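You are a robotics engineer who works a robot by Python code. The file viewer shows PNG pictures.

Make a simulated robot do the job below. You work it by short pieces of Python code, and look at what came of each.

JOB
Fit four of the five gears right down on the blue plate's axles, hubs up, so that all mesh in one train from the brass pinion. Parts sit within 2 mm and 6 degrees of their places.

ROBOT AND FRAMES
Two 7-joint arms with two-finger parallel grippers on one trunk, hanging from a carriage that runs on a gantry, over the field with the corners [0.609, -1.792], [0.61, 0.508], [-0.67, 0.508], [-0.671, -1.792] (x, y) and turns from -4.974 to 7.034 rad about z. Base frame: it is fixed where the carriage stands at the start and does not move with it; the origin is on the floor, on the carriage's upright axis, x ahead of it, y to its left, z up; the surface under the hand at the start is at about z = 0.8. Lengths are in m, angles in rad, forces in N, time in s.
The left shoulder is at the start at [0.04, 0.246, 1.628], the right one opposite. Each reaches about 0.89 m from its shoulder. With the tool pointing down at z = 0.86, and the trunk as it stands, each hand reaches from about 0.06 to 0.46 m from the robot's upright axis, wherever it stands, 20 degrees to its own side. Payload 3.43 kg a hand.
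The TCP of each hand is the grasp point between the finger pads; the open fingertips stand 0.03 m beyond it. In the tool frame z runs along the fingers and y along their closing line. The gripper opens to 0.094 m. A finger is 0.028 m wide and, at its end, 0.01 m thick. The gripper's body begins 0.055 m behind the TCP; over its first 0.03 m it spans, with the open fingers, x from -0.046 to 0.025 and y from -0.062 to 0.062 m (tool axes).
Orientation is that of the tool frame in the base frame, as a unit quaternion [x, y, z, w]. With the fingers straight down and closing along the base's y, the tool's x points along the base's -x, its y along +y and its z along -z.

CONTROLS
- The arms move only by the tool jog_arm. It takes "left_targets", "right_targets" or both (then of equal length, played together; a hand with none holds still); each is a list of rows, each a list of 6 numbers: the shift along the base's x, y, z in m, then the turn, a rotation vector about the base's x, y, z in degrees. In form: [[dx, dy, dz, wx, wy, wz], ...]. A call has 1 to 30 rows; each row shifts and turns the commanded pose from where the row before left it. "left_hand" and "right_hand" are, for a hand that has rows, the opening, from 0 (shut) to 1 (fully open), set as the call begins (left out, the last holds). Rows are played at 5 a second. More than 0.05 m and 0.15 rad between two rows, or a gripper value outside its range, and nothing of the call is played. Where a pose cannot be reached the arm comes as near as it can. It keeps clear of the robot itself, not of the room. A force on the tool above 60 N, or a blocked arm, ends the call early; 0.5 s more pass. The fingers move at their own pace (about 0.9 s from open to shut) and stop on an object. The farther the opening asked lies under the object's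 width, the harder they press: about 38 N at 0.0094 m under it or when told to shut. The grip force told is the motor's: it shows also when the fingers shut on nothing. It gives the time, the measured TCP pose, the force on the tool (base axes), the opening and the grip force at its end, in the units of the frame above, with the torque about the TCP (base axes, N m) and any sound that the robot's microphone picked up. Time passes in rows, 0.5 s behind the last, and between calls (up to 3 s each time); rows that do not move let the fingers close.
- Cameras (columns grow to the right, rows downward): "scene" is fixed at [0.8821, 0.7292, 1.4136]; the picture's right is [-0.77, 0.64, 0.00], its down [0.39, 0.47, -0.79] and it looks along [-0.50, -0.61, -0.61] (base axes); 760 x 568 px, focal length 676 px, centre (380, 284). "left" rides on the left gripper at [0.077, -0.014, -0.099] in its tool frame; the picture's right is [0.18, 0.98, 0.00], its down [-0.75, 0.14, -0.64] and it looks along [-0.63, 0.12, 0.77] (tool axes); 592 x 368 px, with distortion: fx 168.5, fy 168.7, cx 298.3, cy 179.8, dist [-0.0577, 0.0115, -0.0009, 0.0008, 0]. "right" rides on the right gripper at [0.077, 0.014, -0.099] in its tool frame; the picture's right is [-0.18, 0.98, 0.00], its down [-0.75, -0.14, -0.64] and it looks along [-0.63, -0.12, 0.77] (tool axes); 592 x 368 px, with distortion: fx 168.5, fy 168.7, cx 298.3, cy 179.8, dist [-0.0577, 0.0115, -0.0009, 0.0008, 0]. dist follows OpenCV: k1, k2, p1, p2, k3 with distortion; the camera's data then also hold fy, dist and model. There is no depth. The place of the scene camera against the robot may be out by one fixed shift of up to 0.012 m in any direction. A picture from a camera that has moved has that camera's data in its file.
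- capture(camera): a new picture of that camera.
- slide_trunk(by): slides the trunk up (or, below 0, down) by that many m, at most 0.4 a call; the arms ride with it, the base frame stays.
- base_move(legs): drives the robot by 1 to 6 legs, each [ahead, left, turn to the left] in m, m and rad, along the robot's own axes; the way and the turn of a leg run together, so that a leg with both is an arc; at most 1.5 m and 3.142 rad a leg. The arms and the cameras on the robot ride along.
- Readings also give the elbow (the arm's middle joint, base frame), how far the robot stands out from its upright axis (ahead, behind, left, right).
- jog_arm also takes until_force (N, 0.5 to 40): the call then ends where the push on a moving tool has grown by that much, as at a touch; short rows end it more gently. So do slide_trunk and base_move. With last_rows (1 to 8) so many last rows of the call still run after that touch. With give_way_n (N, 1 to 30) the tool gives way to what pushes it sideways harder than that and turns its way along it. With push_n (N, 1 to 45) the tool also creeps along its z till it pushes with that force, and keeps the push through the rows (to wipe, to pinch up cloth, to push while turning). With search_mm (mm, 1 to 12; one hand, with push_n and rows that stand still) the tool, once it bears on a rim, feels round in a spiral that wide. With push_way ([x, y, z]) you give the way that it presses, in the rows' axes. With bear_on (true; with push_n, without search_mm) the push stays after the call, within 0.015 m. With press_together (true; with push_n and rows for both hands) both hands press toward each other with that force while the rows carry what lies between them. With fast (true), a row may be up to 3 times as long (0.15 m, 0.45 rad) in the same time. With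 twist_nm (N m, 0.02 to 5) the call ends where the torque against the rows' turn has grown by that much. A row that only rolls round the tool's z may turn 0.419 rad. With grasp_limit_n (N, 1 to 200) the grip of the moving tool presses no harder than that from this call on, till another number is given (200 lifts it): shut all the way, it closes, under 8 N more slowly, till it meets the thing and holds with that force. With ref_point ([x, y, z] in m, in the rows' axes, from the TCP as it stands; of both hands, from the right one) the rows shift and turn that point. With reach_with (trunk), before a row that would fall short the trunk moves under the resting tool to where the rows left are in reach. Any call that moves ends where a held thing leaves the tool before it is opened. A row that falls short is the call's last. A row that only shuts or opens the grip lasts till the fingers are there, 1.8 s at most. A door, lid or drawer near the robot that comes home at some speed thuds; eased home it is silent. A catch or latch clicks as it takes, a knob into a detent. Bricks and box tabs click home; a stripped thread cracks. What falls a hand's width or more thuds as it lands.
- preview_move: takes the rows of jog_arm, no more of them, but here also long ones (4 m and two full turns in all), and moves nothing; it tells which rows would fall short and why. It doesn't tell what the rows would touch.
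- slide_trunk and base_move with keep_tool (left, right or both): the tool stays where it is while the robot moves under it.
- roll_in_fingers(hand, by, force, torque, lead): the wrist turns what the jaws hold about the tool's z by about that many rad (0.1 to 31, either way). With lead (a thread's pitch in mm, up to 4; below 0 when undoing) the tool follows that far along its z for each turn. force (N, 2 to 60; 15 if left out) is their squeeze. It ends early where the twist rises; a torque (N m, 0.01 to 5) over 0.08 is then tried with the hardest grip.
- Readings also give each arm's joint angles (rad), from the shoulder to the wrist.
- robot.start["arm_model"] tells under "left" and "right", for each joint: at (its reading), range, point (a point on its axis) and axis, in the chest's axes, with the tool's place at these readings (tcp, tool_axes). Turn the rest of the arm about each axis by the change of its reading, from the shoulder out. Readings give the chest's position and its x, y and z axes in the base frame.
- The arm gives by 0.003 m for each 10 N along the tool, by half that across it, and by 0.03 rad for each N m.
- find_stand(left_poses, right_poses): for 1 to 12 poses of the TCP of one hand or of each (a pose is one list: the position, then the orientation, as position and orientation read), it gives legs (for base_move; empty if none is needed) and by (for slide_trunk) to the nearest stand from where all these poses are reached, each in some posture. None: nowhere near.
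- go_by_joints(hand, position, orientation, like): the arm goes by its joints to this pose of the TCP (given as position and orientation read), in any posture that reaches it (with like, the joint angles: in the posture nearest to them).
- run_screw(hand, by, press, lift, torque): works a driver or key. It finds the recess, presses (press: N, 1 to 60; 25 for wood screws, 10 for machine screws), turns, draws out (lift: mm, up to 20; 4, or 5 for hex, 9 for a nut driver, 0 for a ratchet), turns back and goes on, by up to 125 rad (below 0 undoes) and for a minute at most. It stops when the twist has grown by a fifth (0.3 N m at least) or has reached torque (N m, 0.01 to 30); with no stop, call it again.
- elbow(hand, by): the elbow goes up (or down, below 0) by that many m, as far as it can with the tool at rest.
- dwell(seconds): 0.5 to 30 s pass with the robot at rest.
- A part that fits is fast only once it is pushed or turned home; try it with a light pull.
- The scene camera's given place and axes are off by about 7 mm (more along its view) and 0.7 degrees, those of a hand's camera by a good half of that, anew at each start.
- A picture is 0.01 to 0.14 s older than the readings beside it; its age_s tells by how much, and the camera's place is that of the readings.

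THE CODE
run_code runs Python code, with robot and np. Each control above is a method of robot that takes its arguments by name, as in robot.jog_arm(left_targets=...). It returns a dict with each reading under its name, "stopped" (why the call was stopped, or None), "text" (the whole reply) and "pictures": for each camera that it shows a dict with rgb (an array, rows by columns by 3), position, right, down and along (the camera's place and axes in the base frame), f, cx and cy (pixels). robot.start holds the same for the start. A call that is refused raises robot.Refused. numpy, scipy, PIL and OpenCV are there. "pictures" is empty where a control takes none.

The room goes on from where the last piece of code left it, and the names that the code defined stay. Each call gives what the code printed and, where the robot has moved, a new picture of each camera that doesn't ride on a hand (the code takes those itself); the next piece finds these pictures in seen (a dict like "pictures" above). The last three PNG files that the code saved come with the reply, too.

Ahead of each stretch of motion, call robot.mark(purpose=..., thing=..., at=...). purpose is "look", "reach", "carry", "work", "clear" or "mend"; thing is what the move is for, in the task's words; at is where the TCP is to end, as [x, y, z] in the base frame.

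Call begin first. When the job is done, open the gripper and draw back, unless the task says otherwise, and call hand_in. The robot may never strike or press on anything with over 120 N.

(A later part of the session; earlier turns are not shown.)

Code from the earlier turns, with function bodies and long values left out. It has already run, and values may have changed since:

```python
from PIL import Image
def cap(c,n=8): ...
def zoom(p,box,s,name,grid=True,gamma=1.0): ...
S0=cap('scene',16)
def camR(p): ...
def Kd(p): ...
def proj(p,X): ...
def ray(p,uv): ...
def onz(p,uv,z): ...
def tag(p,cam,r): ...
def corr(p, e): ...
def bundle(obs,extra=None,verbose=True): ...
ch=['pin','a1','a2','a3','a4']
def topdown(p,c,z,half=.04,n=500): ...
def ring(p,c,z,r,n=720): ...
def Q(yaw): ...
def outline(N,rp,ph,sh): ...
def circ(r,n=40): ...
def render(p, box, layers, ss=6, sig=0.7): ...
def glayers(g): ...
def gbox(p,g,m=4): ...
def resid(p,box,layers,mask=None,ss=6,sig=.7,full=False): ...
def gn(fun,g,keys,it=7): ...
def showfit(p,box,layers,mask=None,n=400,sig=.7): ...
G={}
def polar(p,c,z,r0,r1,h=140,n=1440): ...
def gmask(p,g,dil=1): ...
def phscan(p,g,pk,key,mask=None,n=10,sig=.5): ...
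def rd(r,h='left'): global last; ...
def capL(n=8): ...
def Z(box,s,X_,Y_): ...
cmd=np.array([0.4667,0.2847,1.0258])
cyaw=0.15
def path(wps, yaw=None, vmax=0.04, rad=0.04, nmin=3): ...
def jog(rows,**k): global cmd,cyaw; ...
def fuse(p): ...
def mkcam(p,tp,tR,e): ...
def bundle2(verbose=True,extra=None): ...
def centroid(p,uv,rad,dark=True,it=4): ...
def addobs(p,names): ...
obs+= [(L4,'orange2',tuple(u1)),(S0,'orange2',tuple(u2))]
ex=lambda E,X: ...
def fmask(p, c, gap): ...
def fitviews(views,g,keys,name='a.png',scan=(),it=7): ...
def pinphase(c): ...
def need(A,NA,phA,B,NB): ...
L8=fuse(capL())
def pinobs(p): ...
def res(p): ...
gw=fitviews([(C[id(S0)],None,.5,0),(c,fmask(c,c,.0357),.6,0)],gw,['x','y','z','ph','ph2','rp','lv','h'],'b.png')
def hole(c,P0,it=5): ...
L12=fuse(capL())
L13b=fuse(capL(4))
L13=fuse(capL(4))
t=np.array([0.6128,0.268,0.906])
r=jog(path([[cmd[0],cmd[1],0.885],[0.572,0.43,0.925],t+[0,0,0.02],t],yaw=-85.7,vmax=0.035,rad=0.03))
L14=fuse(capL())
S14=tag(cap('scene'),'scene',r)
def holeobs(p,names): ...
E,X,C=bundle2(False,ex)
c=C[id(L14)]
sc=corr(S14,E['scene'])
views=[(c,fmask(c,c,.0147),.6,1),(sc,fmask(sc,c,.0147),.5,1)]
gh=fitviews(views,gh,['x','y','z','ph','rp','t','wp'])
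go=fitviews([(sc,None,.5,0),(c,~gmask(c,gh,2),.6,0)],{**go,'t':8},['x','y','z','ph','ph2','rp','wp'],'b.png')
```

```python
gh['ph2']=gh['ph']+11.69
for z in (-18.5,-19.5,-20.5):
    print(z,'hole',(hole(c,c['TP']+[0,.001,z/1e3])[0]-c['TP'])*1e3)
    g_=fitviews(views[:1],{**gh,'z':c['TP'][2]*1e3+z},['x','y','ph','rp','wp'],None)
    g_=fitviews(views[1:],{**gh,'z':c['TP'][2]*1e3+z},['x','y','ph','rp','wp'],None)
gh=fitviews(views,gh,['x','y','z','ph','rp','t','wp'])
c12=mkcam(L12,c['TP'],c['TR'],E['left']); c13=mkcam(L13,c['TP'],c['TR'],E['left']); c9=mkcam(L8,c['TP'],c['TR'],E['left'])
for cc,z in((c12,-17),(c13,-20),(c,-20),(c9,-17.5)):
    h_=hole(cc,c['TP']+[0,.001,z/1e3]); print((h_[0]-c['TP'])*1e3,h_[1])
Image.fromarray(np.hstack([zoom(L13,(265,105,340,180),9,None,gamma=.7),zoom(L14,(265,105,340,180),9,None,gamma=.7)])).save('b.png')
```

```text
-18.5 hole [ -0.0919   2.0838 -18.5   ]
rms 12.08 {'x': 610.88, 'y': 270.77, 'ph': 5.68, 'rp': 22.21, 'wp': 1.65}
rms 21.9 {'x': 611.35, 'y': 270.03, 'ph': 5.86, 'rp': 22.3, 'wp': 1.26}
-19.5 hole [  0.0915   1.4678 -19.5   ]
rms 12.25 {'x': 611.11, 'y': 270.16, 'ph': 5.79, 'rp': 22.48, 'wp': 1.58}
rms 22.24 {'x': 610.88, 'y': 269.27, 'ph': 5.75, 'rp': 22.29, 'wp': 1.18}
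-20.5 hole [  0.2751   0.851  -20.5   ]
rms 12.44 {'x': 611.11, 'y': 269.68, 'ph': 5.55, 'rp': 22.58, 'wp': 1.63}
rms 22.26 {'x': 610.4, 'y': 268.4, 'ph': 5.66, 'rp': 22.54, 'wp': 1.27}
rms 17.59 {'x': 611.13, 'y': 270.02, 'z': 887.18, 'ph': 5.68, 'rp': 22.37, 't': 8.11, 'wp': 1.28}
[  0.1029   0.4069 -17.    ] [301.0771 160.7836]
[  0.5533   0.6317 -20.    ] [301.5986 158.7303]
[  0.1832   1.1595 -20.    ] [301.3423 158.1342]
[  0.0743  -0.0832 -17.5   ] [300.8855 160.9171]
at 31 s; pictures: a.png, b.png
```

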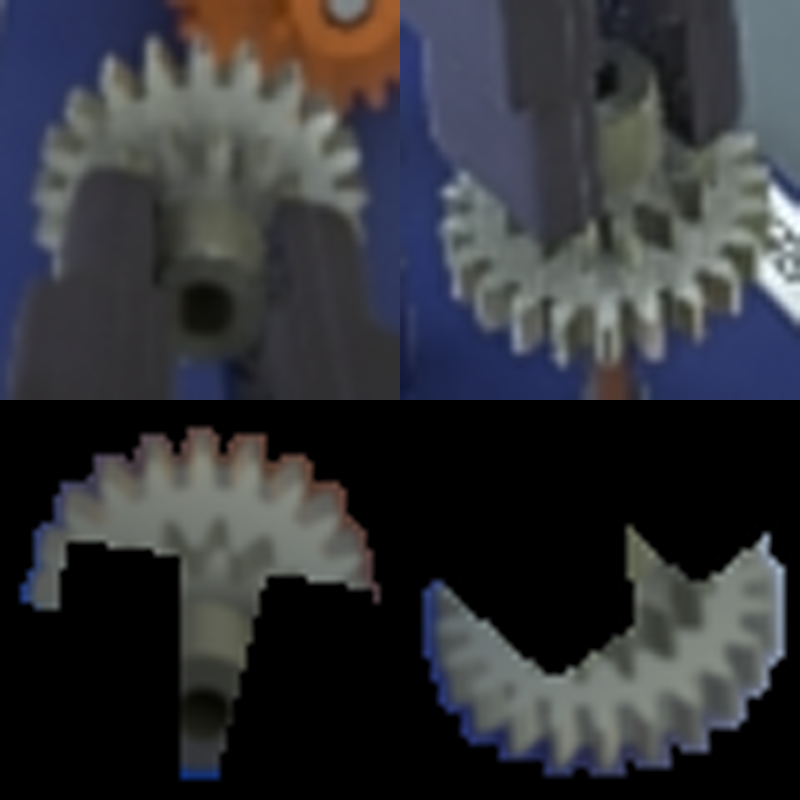

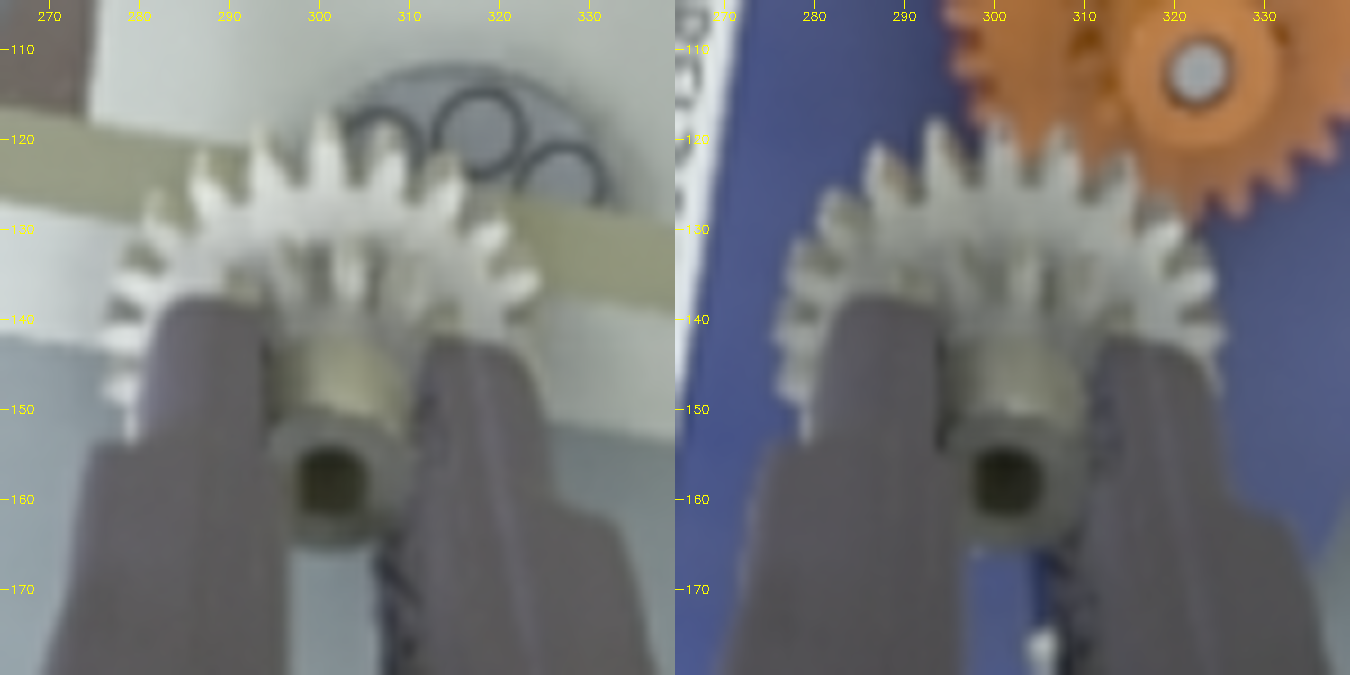

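```python
off=np.array([gh['x'],gh['y'],gh['z']])-c['TP']*1e3
robot.mark(purpose='carry',thing='white gear',at=[0.612,0.267,0.872])
r=jog(path([cmd+[0.0007,-0.0022,-0.003]],yaw=cyaw+3.3,nmin=2))
L15=fuse(capL()); S15=tag(cap('scene'),'scene',r)
addobs(L15,['sD']); pinobs(L15); holeobs(L15,['green','purple'])
def axobs(p,n):
    c=mkcam(p,p['fp'],p['fR'],E['left']); uv=proj(c,X[n])[0]
    q={'img':np.repeat(p['img'][...,2:3],3,2)}; u=centroid(q,uv,6,dark=False); print(n,uv,u); obs.append((p,n,tuple(u)))
axobs(L15,'a1')
E,X,C=bundle2(False,ex); c=C[id(L15)]; print('TCP',c['TP'],'cmd',cmd); res(L15)
sc=corr(S15,E['scene'])
gh.update(zip('xyz',c['TP']*1e3+off)); gh['ph']+=3.3; gh['ph2']=gh['ph']+11.69
views=[(c,fmask(c,c,.0147),.6,1),(sc,fmask(sc,c,.0147),.5,1)]
gh=fitviews(views,gh,['x','y','z','ph','rp','t','wp'])
print('gear-TCP',np.array([gh['x'],gh['y'],gh['z']])-c['TP']*1e3,'a2-gear',X['a2']*1e3-[gh['x'],gh['y'],gh['z']-31.5])
print('need white',need(X['a1'],12,go['ph']+16.15,X['a2'],22),'have',gh['ph'])
```

```text
t 32.0 stop None pos [0.6122, 0.2652, 0.904] ypr [-82.3    0.06  -0.25] F [0.9, 0.2, 0.1] T [0.02, -0.02, 0.04] gap 0.0147 38.5
  cmd [0.6135 0.2658 0.903 ] -82.4 meas-cmd mm [-1.3 -0.6  1. ]
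sD [406.8658  21.0654] [406.6584  20.9835]
pin [317.8508  64.1329] [317.8813  64.1548]
a1 [325.3818 111.6526] [325.622  111.6426]
TCP [0.6114 0.266  0.9035] cmd [0.6135 0.2658 0.903 ]
[('sD', array([0.1, 0.1])), ('pin', array([-0., -0.])), ('green', array([ 0. , -0.1])), ('purple', array([ 0.1, -0. ])), ('a1', array([-0.2,  0. ]))]
rms 17.4 {'x': 611.34, 'y': 266.84, 'z': 884.17, 'ph': 9.44, 'rp': 22.22, 't': 8.12, 'wp': 1.7}
gear-TCP [ -0.107    0.8031 -19.3525] a2-gear [ 0.4151  1.0136 -2.7747]
need white 9.018498549197467 have 9.441686233095446
at 32 s; pictures: scene, a.png
```

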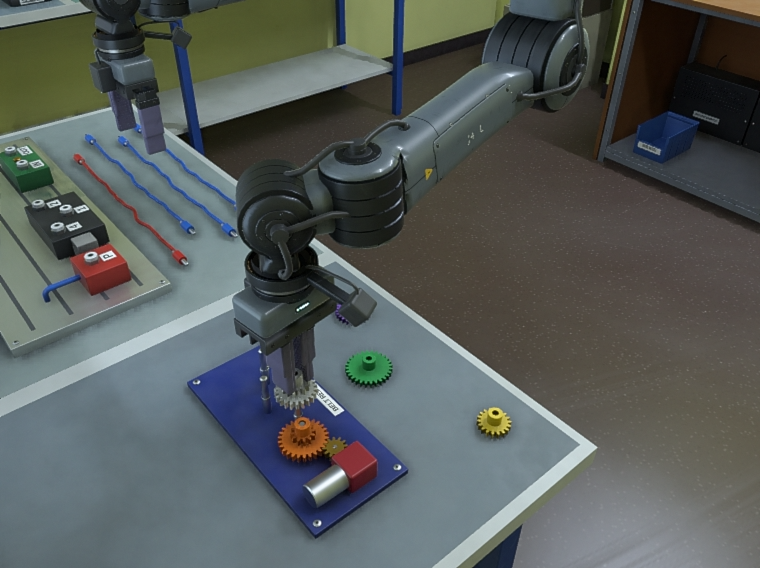

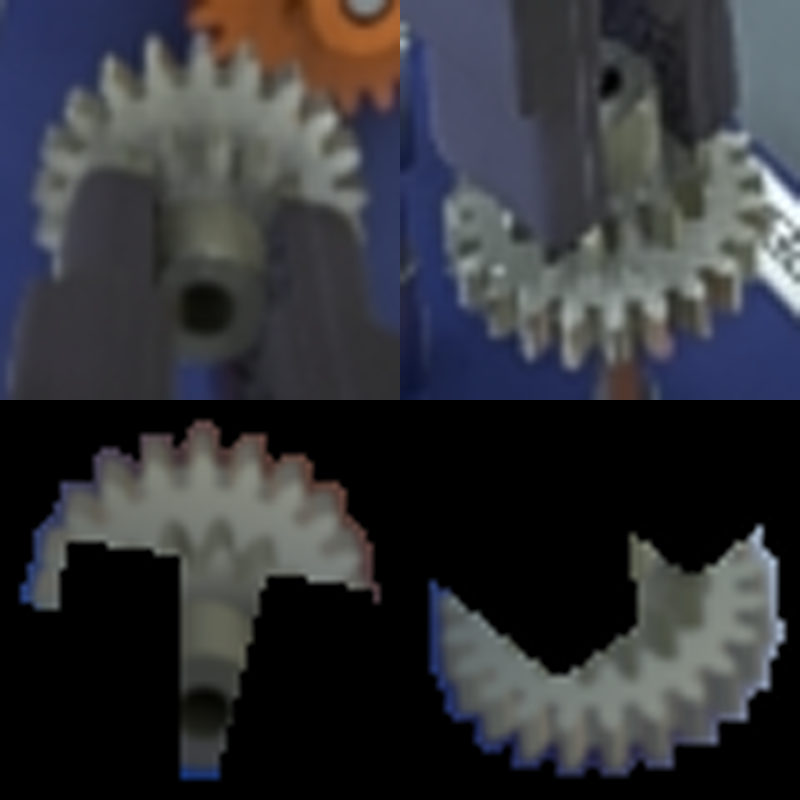

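```python
rows=[[0.0005,0.0007,-0.001,0,0,-0.2],[0,0,-0.0015,0,0,0],[0,0,-0.002,0,0,0],[0,0,-0.002,0,0,0]]+[[0,0,-0.004,0,0,0]]*4+[[0,0,-0.002,0,0,0]]*7
r=jog(rows,until_force=7)
L16=fuse(capL()); S16=tag(cap('scene'),'scene',r); print(L16['fp'])
zoom(L16,(230,50,380,190),8,'b.png'); zoom(S16,(240,350,370,480),8,'c.png')
```

```text
t 35.5 stop stopped in row 15 (left hand): the force on the tool changed by as much as was asked; the commanded pose now lies on the row's line, as far along as the tool got pos [0.6115, 0.2655, 0.8719] ypr [-82.46  -0.08   0.09] F [0.1, 0.3, 0.6] T [-0.03, 0.03, -0.01] gap 0.0147 38.7
  cmd [0.614  0.2665 0.8665] -82.6 meas-cmd mm [-2.5 -1.   5.4]
[0.6114 0.2665 0.8715]
at 36 s; pictures: scene, b.png, c.png
```

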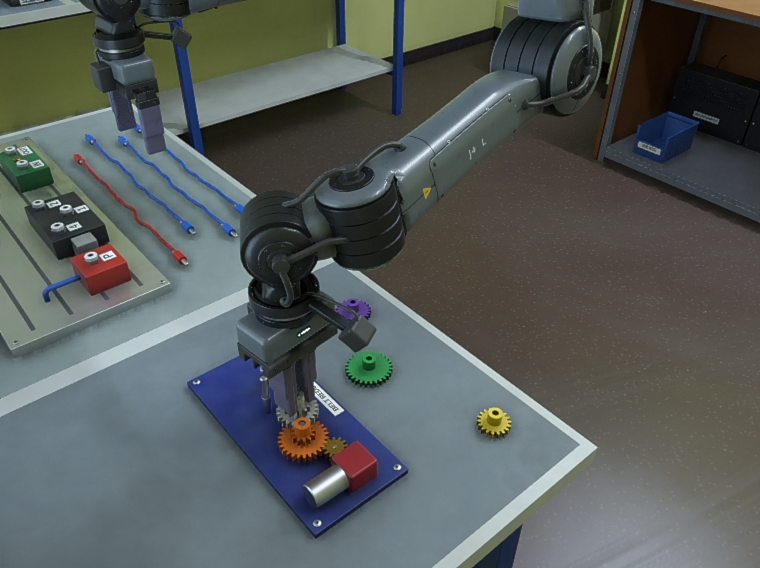

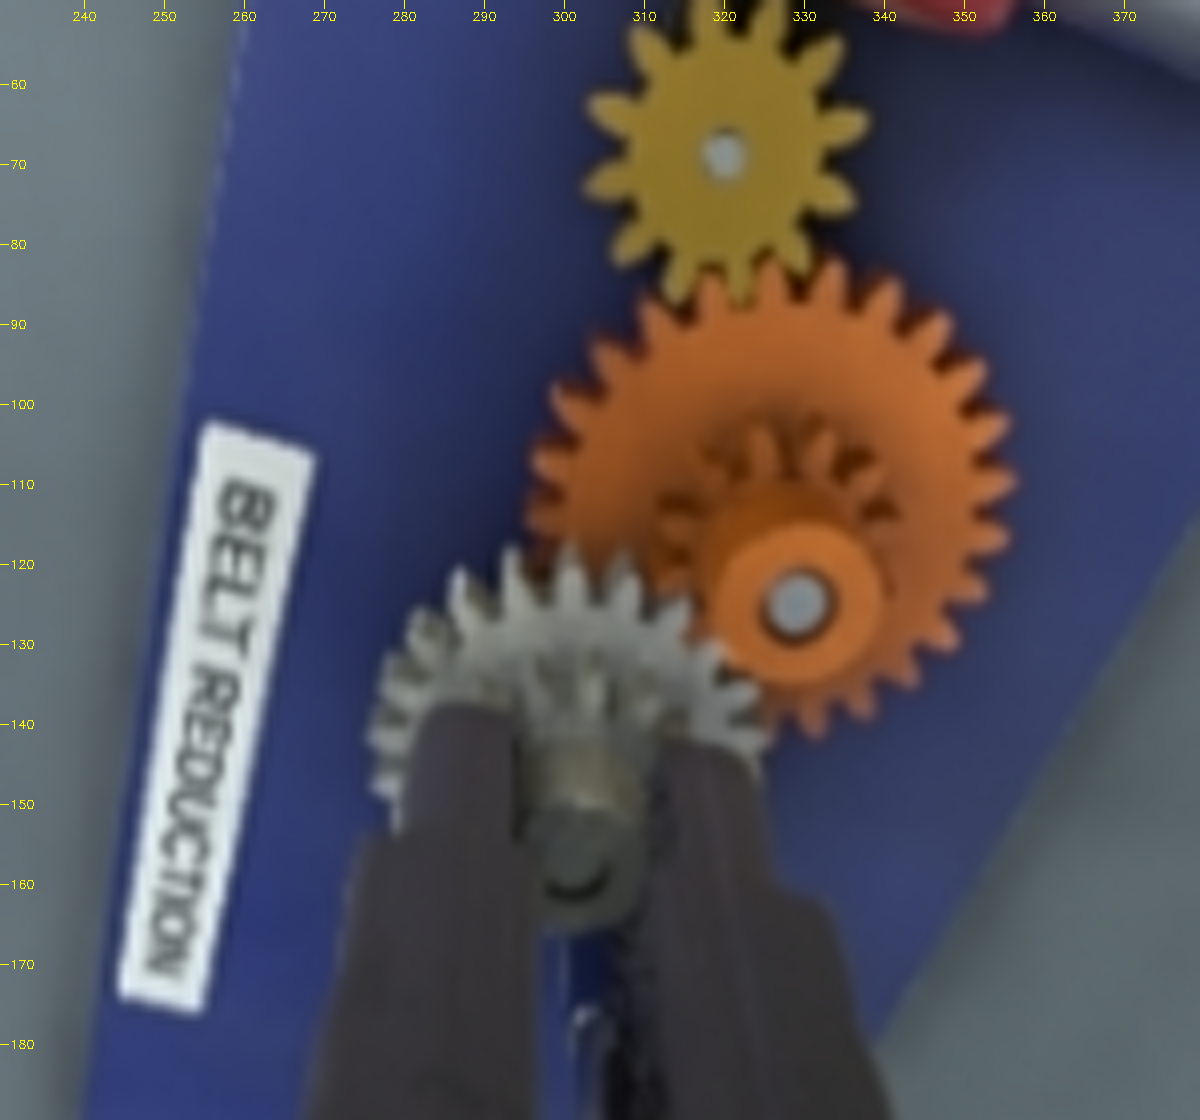

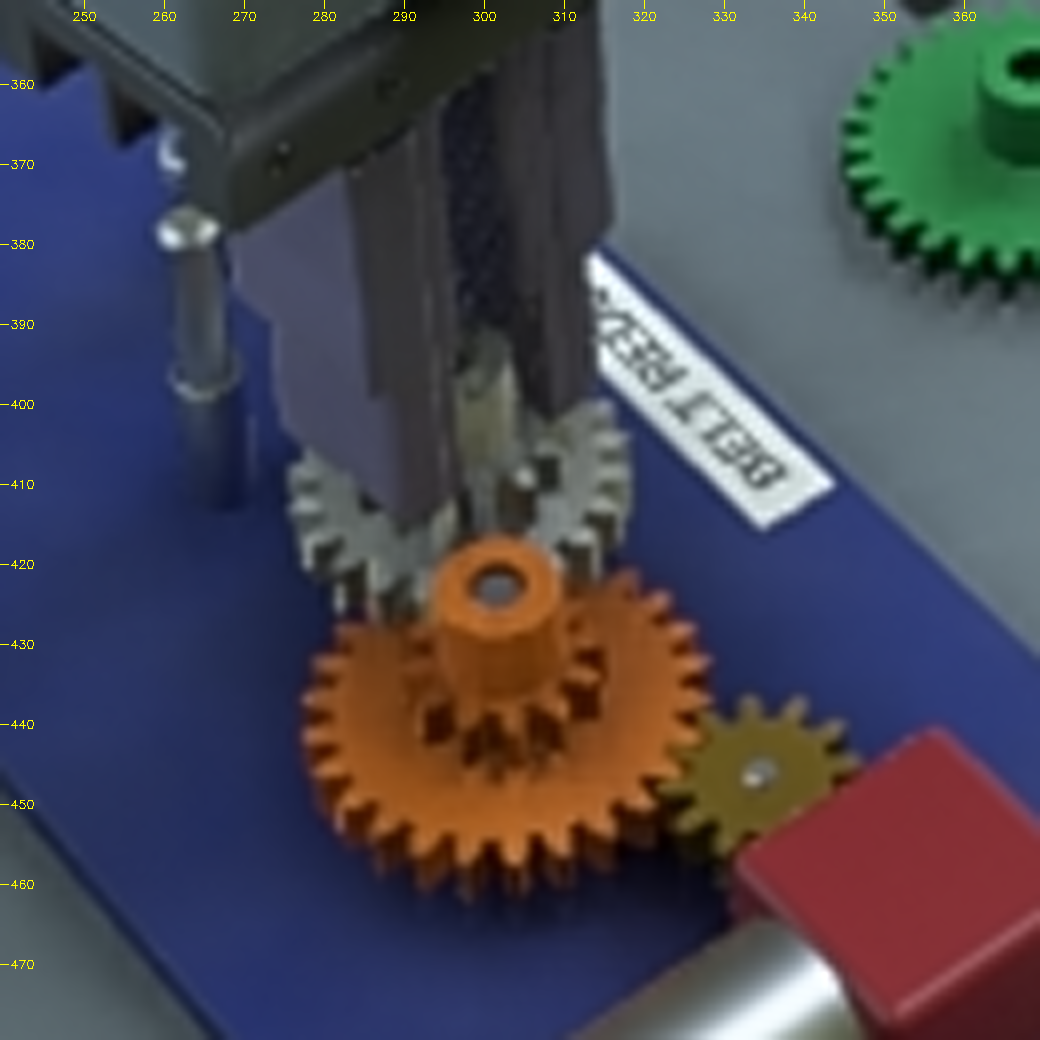

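```python
cmd=np.array([0.6118,0.2667,0.8716])
robot.mark(purpose='clear',thing='white gear',at=[0.612,0.267,0.91])
r=jog([[0]*6],left_hand=0.38)
L17=fuse(capL())
robot.mark(purpose='reach',thing='green gear',at=[0.4926,0.2485,0.840])
gx=X['green']
r=jog(path([[cmd[0],cmd[1],0.915],[gx[0],gx[1],0.915],[gx[0],gx[1],0.872]],yaw=-85,vmax=0.035,rad=0.025))
L18=fuse(capL()); S18=tag(cap('scene'),'scene',r)
zoom(L17,(230,50,380,190),6,'a.png'); zoom(L18,(200,30,480,220),5,'b.png'); zoom(S18,(240,300,420,490),6,'c.png')
```

```text
t 36.3 stop None pos [0.6116, 0.2655, 0.8719] ypr [-82.46  -0.08   0.09] F [-0.1, 0.9, 0.1] T [0.02, -0.03, 0.02] gap 0.0358 0.1
  cmd [0.6118 0.2667 0.8716] -82.6 meas-cmd mm [-0.2 -1.2  0.3]
t 38.5 stop None pos [0.4929, 0.2485, 0.8714] ypr [-84.57   0.01   0.16] F [-0.1, 0.0, -0.4] T [0.01, 0.02, 0.0] gap 0.0358 0.1
  cmd [0.4926 0.2488 0.872 ] -85.0 meas-cmd mm [ 0.3 -0.3 -0.6]
at 38 s; pictures: scene, a.png, b.png, c.png
```

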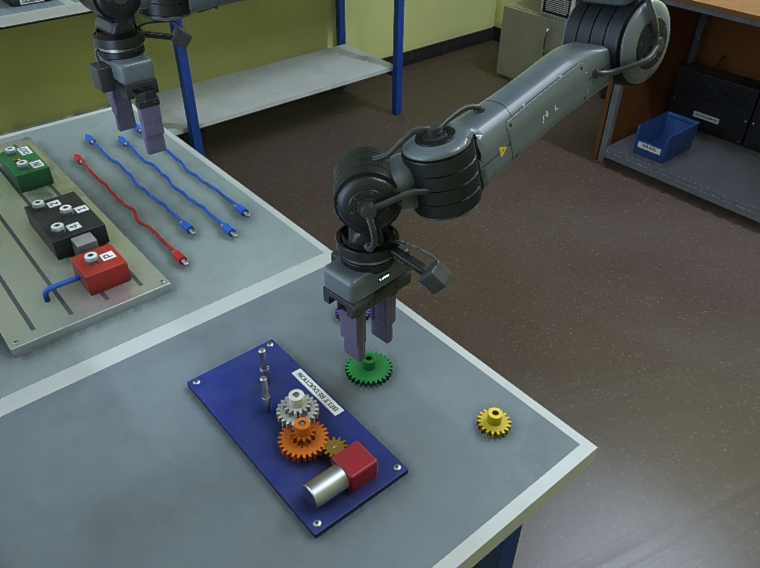

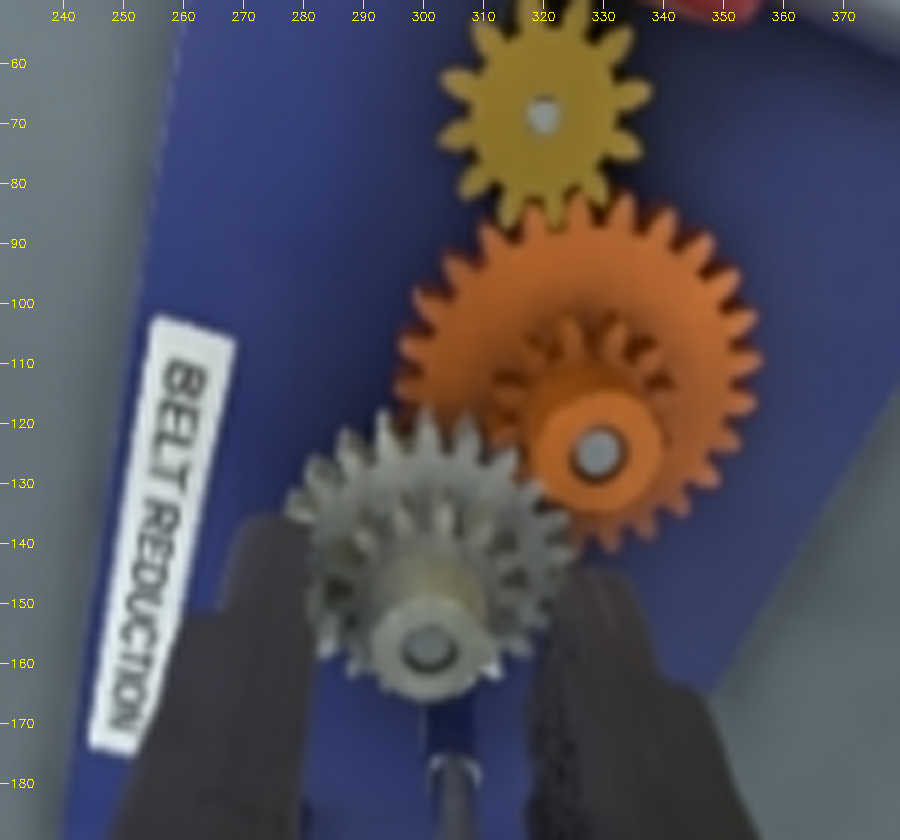

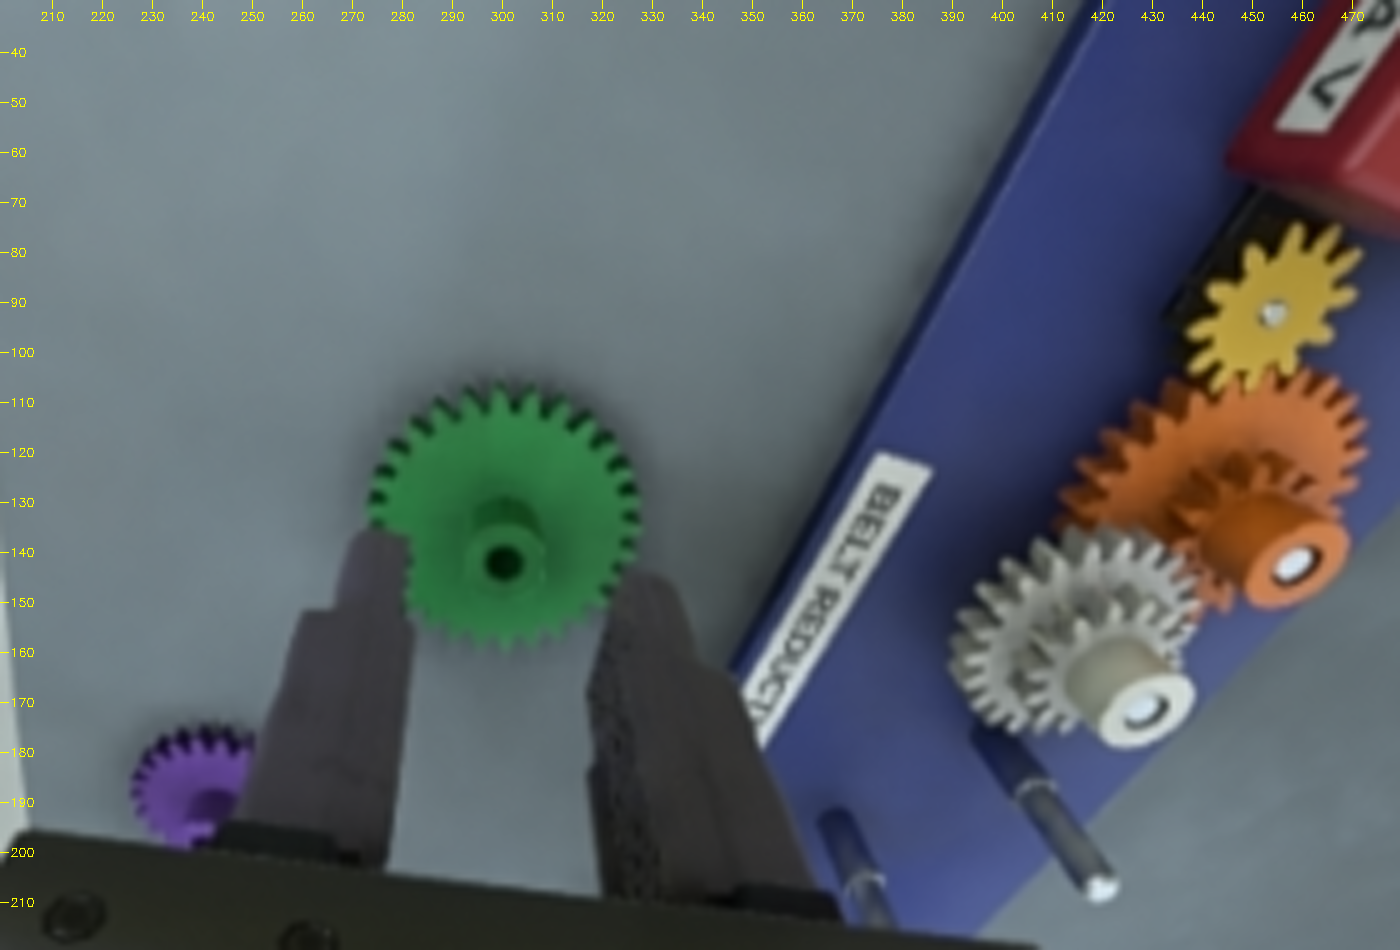

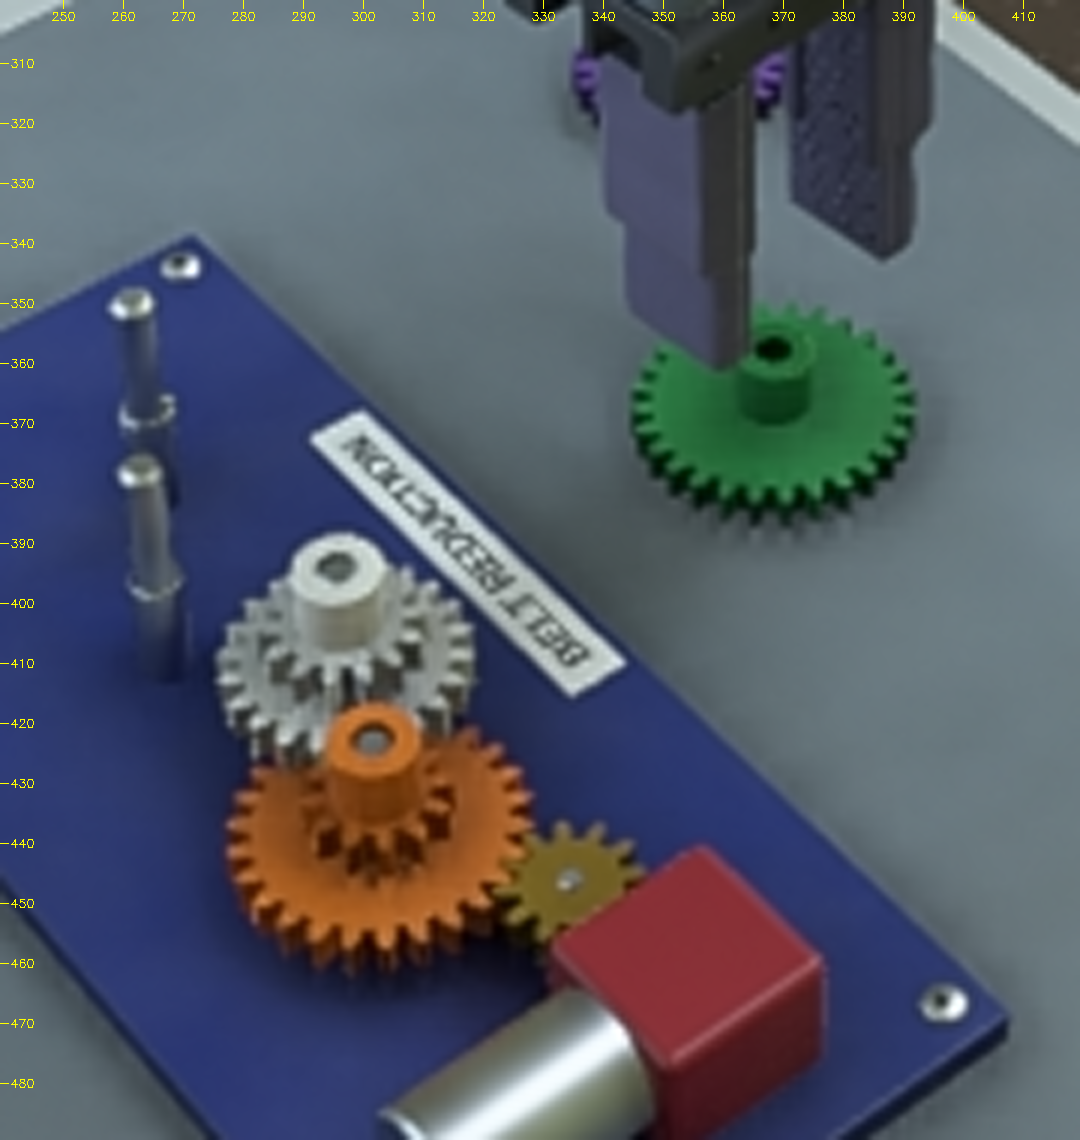

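```python
addobs(L17,['sD']); pinobs(L17); holeobs(L17,['green']); axobs(L17,'a1'); obs.append((L17,'a2',Z((230,50),6,430,645)))
addobs(L18,[]); holeobs(L18,['green'])
for n,xy in dict(pin=(1273,314),a1=(1294,564),a2=(1144,707),a3=(1102,887)).items(): obs.append((L18,n,Z((200,30),5,*xy)))
E,X,C=bundle2(False,ex); c=C[id(L18)]; print('TCP',c['TP'],'cmd',cmd); res(L17); res(L18)
for a,b in zip(ch,ch[1:]): print(a,b,np.linalg.norm((X[a]-X[b])[:2]),X[b])
sc=corr(S18,E['scene']); c17=C[id(L17)]
gw={**gh,'x':X['a2'][0]*1e3,'y':X['a2'][1]*1e3,'z':852.3,'ph2':gh['ph']+11.69}
gw=fitviews([(sc,~gmask(sc,go,1),.5,0),(c17,fmask(c17,c17,.0357),.6,0),(c,None,.6,0)],gw,['x','y','z','ph','ph2','rp','wp'],'a.png')
gg={**G['green'],'x':X['green'][0]*1e3,'y':X['green'][1]*1e3,'z':X['green'][2]*1e3,'h':14}
gg=fitviews([(C[id(S0)],None,.5,1),(c,fmask(c,c,.0357),.6,1)],gg,['x','y','z','ph','rp','h','wp'],None)
ng=need(X['a2'],14,gw['ph']+11.69,X['a3'],28); print('need green',ng,'have',gg['ph'])
rel=X['green']-c['TP']; print(rel)
t=cmd+rel+[0,0,0.0198]
robot.mark(purpose='reach',thing='green gear',at=[float(v) for v in X['green']+[0,0,.0198]])
r=jog(path([t+[0,0,.018],t],vmax=0.015,rad=.01))
L19=fuse(capL()); S19=tag(cap('scene'),'scene',r)
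zoom(L19,(240,80,370,190),8,'b.png'); zoom(S19,(325,310,415,400),9,'c.png')
```

```text
sD [427.135   18.2096] [425.9291  17.6221]
pin [321.1362  69.2382] [320.1116  68.9382]
a1 [330.0523 125.1006] [329.1417 124.7748]
TCP [0.4921 0.2487 0.8712] cmd [0.4926 0.2488 0.872 ]
[('sD', array([0.1, 0.1])), ('pin', array([-0. ,  0.1])), ('green', array([-0. , -0.1])), ('a1', array([0.1, 0.1])), ('a2', array([-0. , -0.1]))]
[('green', array([ 0.3, -0. ])), ('pin', array([ 0.1, -0.1])), ('a1', array([-0.2, -0.2])), ('a2', array([-0.2,  0. ])), ('a3', array([0. , 0.4]))]
pin a1 0.03777121264364622 [0.6262 0.2986 0.8409]
a1 a2 0.03358308792190114 [0.612  0.2682 0.8503]
a2 a3 0.04167253547990633 [0.6292 0.2302 0.8596]
a3 a4 0.045965449980936934 [0.6064 0.1903 0.8596]
rms 13.51 {'x': 611.71, 'y': 267.88, 'z': 852.05, 'ph': 9.04, 'ph2': 20.45, 'rp': 22.09, 'wp': 1.68}
rms 7.99 {'x': 492.35, 'y': 248.51, 'z': 819.48, 'ph': 4.55, 'rp': 27.77, 'h': 14.32, 'wp': 1.83}
need green 0.4130803921079327 have 4.548403384551698
[ 0.0003  0.0001 -0.0515]
t 39.6 stop None pos [0.4942, 0.2492, 0.84] ypr [-85.06   0.25   0.07] F [-0.3, -0.2, 0.3] T [0.0, 0.01, -0.02] gap 0.0358 0.0
  cmd [0.493  0.2488 0.8403] -85.0 meas-cmd mm [ 1.2  0.4 -0.3]
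at 40 s; pictures: scene, a.png, b.png, c.png
```

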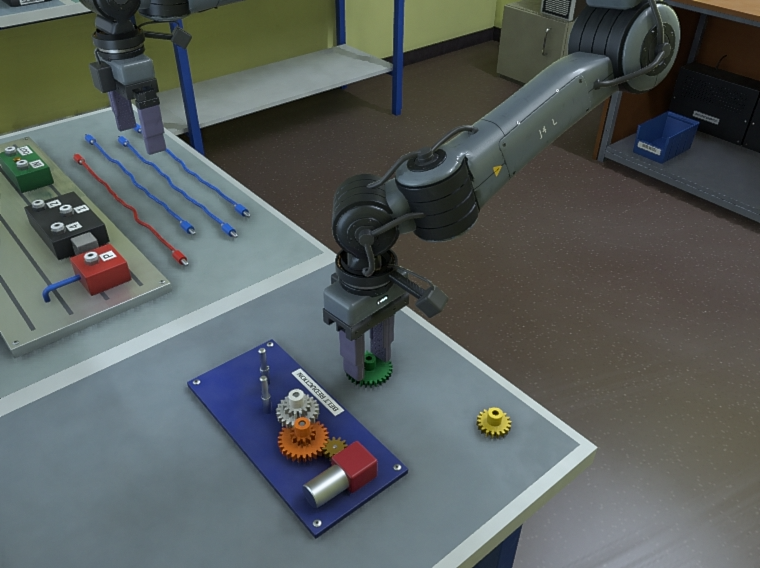

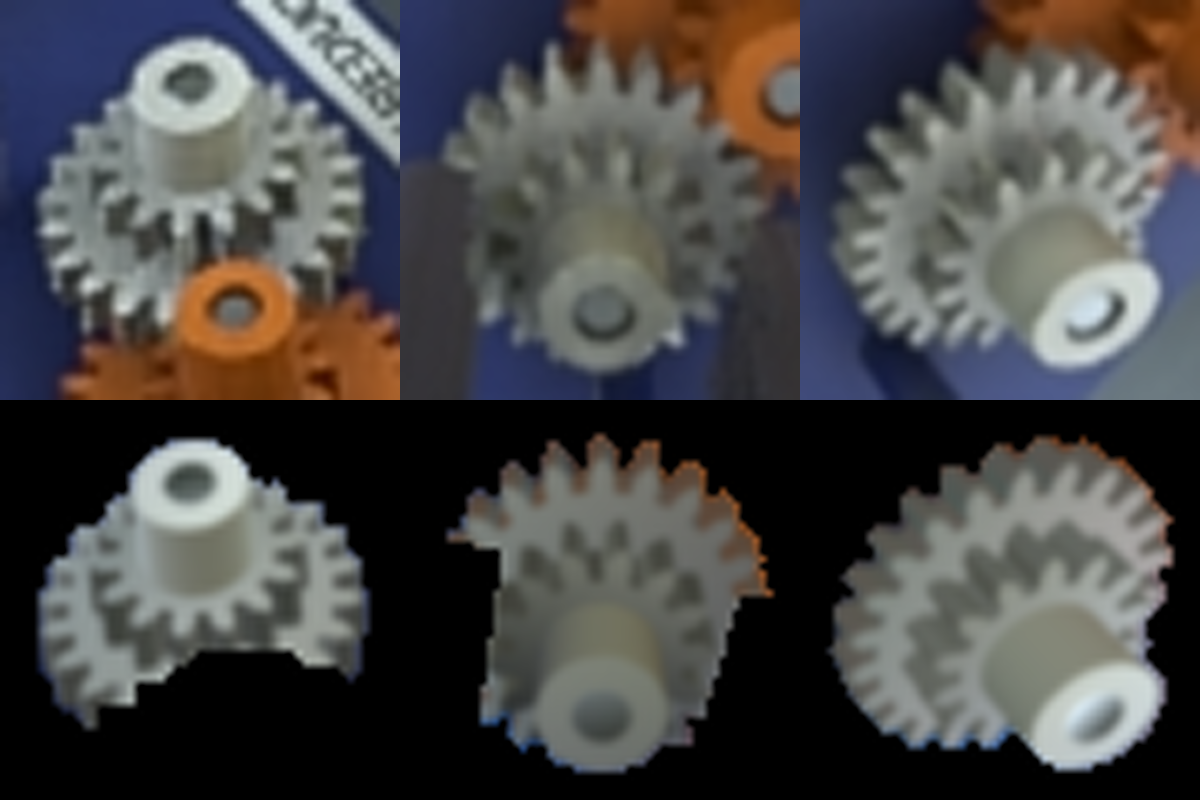

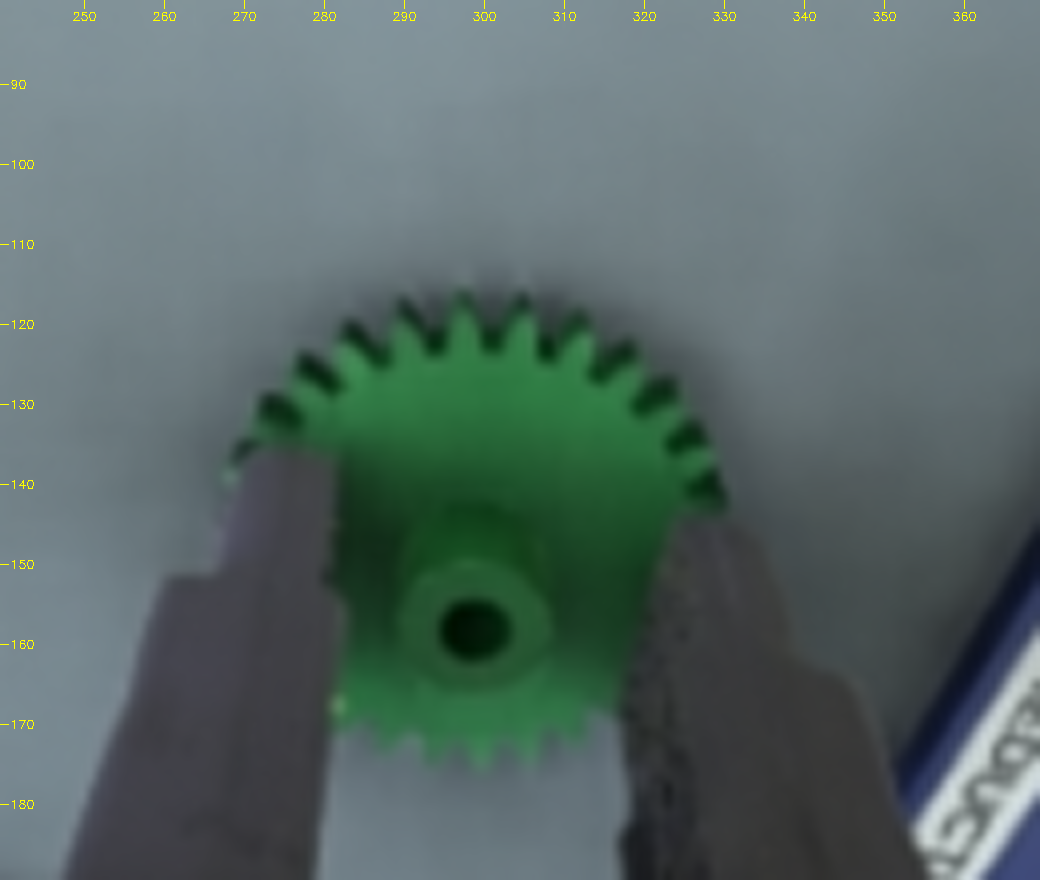

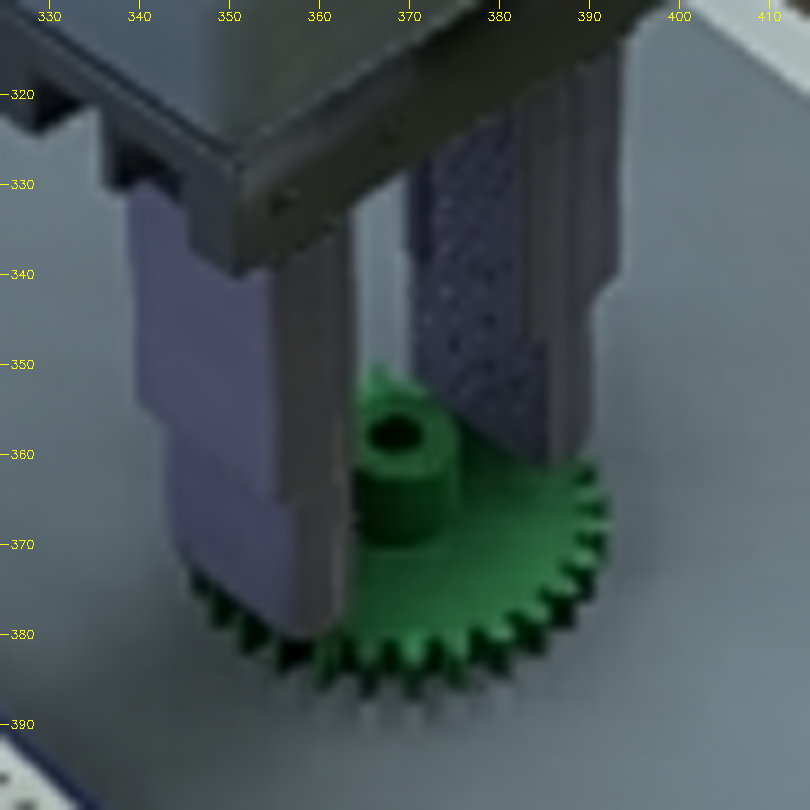

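```python
r=jog([[0]*6],left_hand=0.0)
L20=fuse(capL(4))
assert 0.013<r['left_finger_gap']<0.018
c=mkcam(L20,L20['fp'],L20['fR'],E['left'])
gh={**gg,'x':c['TP'][0]*1e3,'y':c['TP'][1]*1e3+.5,'z':c['TP'][2]*1e3-20}
gh=fitviews([(c,fmask(c,c,.0147),.6,1)],gh,['x','y','ph','rp','wp'],None)
off=np.array([gh['x'],gh['y'],gh['z']])-c['TP']*1e3; dy=(ng-gh['ph']+180/28)%(360/28)-180/28; print(off,dy)
robot.mark(purpose='carry',thing='green gear',at=[0.629,0.230,0.872])
t=np.array([X['a3'][0],X['a3'][1]-off[1]/1e3,0.9065])
r=jog(path([[cmd[0],cmd[1],0.90],[0.56,0.24,0.926],t+[0,0,0.018],t],yaw=cyaw+dy,vmax=0.03,rad=0.03))
L21=fuse(capL()); S21=tag(cap('scene'),'scene',r)
zoom(L21,(210,0,400,190),6,'b.png'); zoom(S21,(215,300,345,450),8,'c.png')
def measure(Lp,Sp,gh,ax,lm,holes,dph=0,H=22):
    global E,X,C
    addobs(Lp,[n for n in lm if n[0]=='s']); holeobs(Lp,holes)
    if 'pin' in lm: pinobs(Lp)
    if 'a1' in lm: axobs(Lp,'a1')
    E,X,C=bundle2(False,ex); c=C[id(Lp)]; print('TCP',c['TP'],'cmd',cmd); res(Lp)
    sc=corr(Sp,E['scene']); gh=dict(gh); gh.update(zip('xyz',c['TP']*1e3+off)); gh['ph']+=dph
    views=[(c,fmask(c,c,.0147),.6,1),(sc,fmask(sc,c,.0147),.5,1)]
    gh=fitviews(views,gh,['x','y','z','ph','rp','t','wp'])
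    print('gear-TCP',np.array([gh['x'],gh['y'],gh['z']])-c['TP']*1e3,'axle-gear',X[ax]*1e3-[gh['x'],gh['y'],gh['z']-H])
    return gh
gh=measure(L21,S21,gh,'a3',['pin','a1','sA'],['purple'],dy); print('need',ng)
```

```text
t 40.5 stop None pos [0.4942, 0.2492, 0.84] ypr [-85.06   0.25   0.07] F [0.2, -0.3, -0.2] T [0.0, -0.02, 0.02] gap 0.0154 37.6
  cmd [0.493  0.2488 0.8403] -85.0 meas-cmd mm [ 1.2  0.4 -0.3]
rms 8.88 {'x': 494.03, 'y': 250.13, 'ph': 5.1, 'rp': 27.44, 'wp': 1.36}
[ -0.0616   0.3404 -20.    ] -4.683848174126822
t 43.2 stop None pos [0.6293, 0.2312, 0.9069] ypr [-89.59  -0.08   0.24] F [0.3, -0.4, 0.3] T [-0.01, -0.06, -0.02] gap 0.0154 38.4
  cmd [0.6292 0.2298 0.9065] -89.68 meas-cmd mm [0.1 1.4 0.4]
sA [248.099  176.6023] [247.3662 177.0274]
pin [297.3535   9.1637] [296.729    8.3768]
a1 [312.4984  62.33  ] [311.9676  61.7928]
TCP [0.629  0.2309 0.906 ] cmd [0.6292 0.2298 0.9065]
[('sA', array([ 0.2, -0.3])), ('purple', array([-0. ,  0.1])), ('pin', array([0. , 0.1])), ('a1', array([-0.,  0.]))]
rms 9.06 {'x': 629.21, 'y': 231.82, 'z': 886.72, 'ph': 0.17, 'rp': 27.08, 't': 6.83, 'wp': 1.29}
gear-TCP [  0.2145   0.871  -19.2625] axle-gear [-0.1412 -1.5569 -5.0321]
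need 0.4130803921079327
at 43 s; pictures: scene, b.png, c.png, a.png
```

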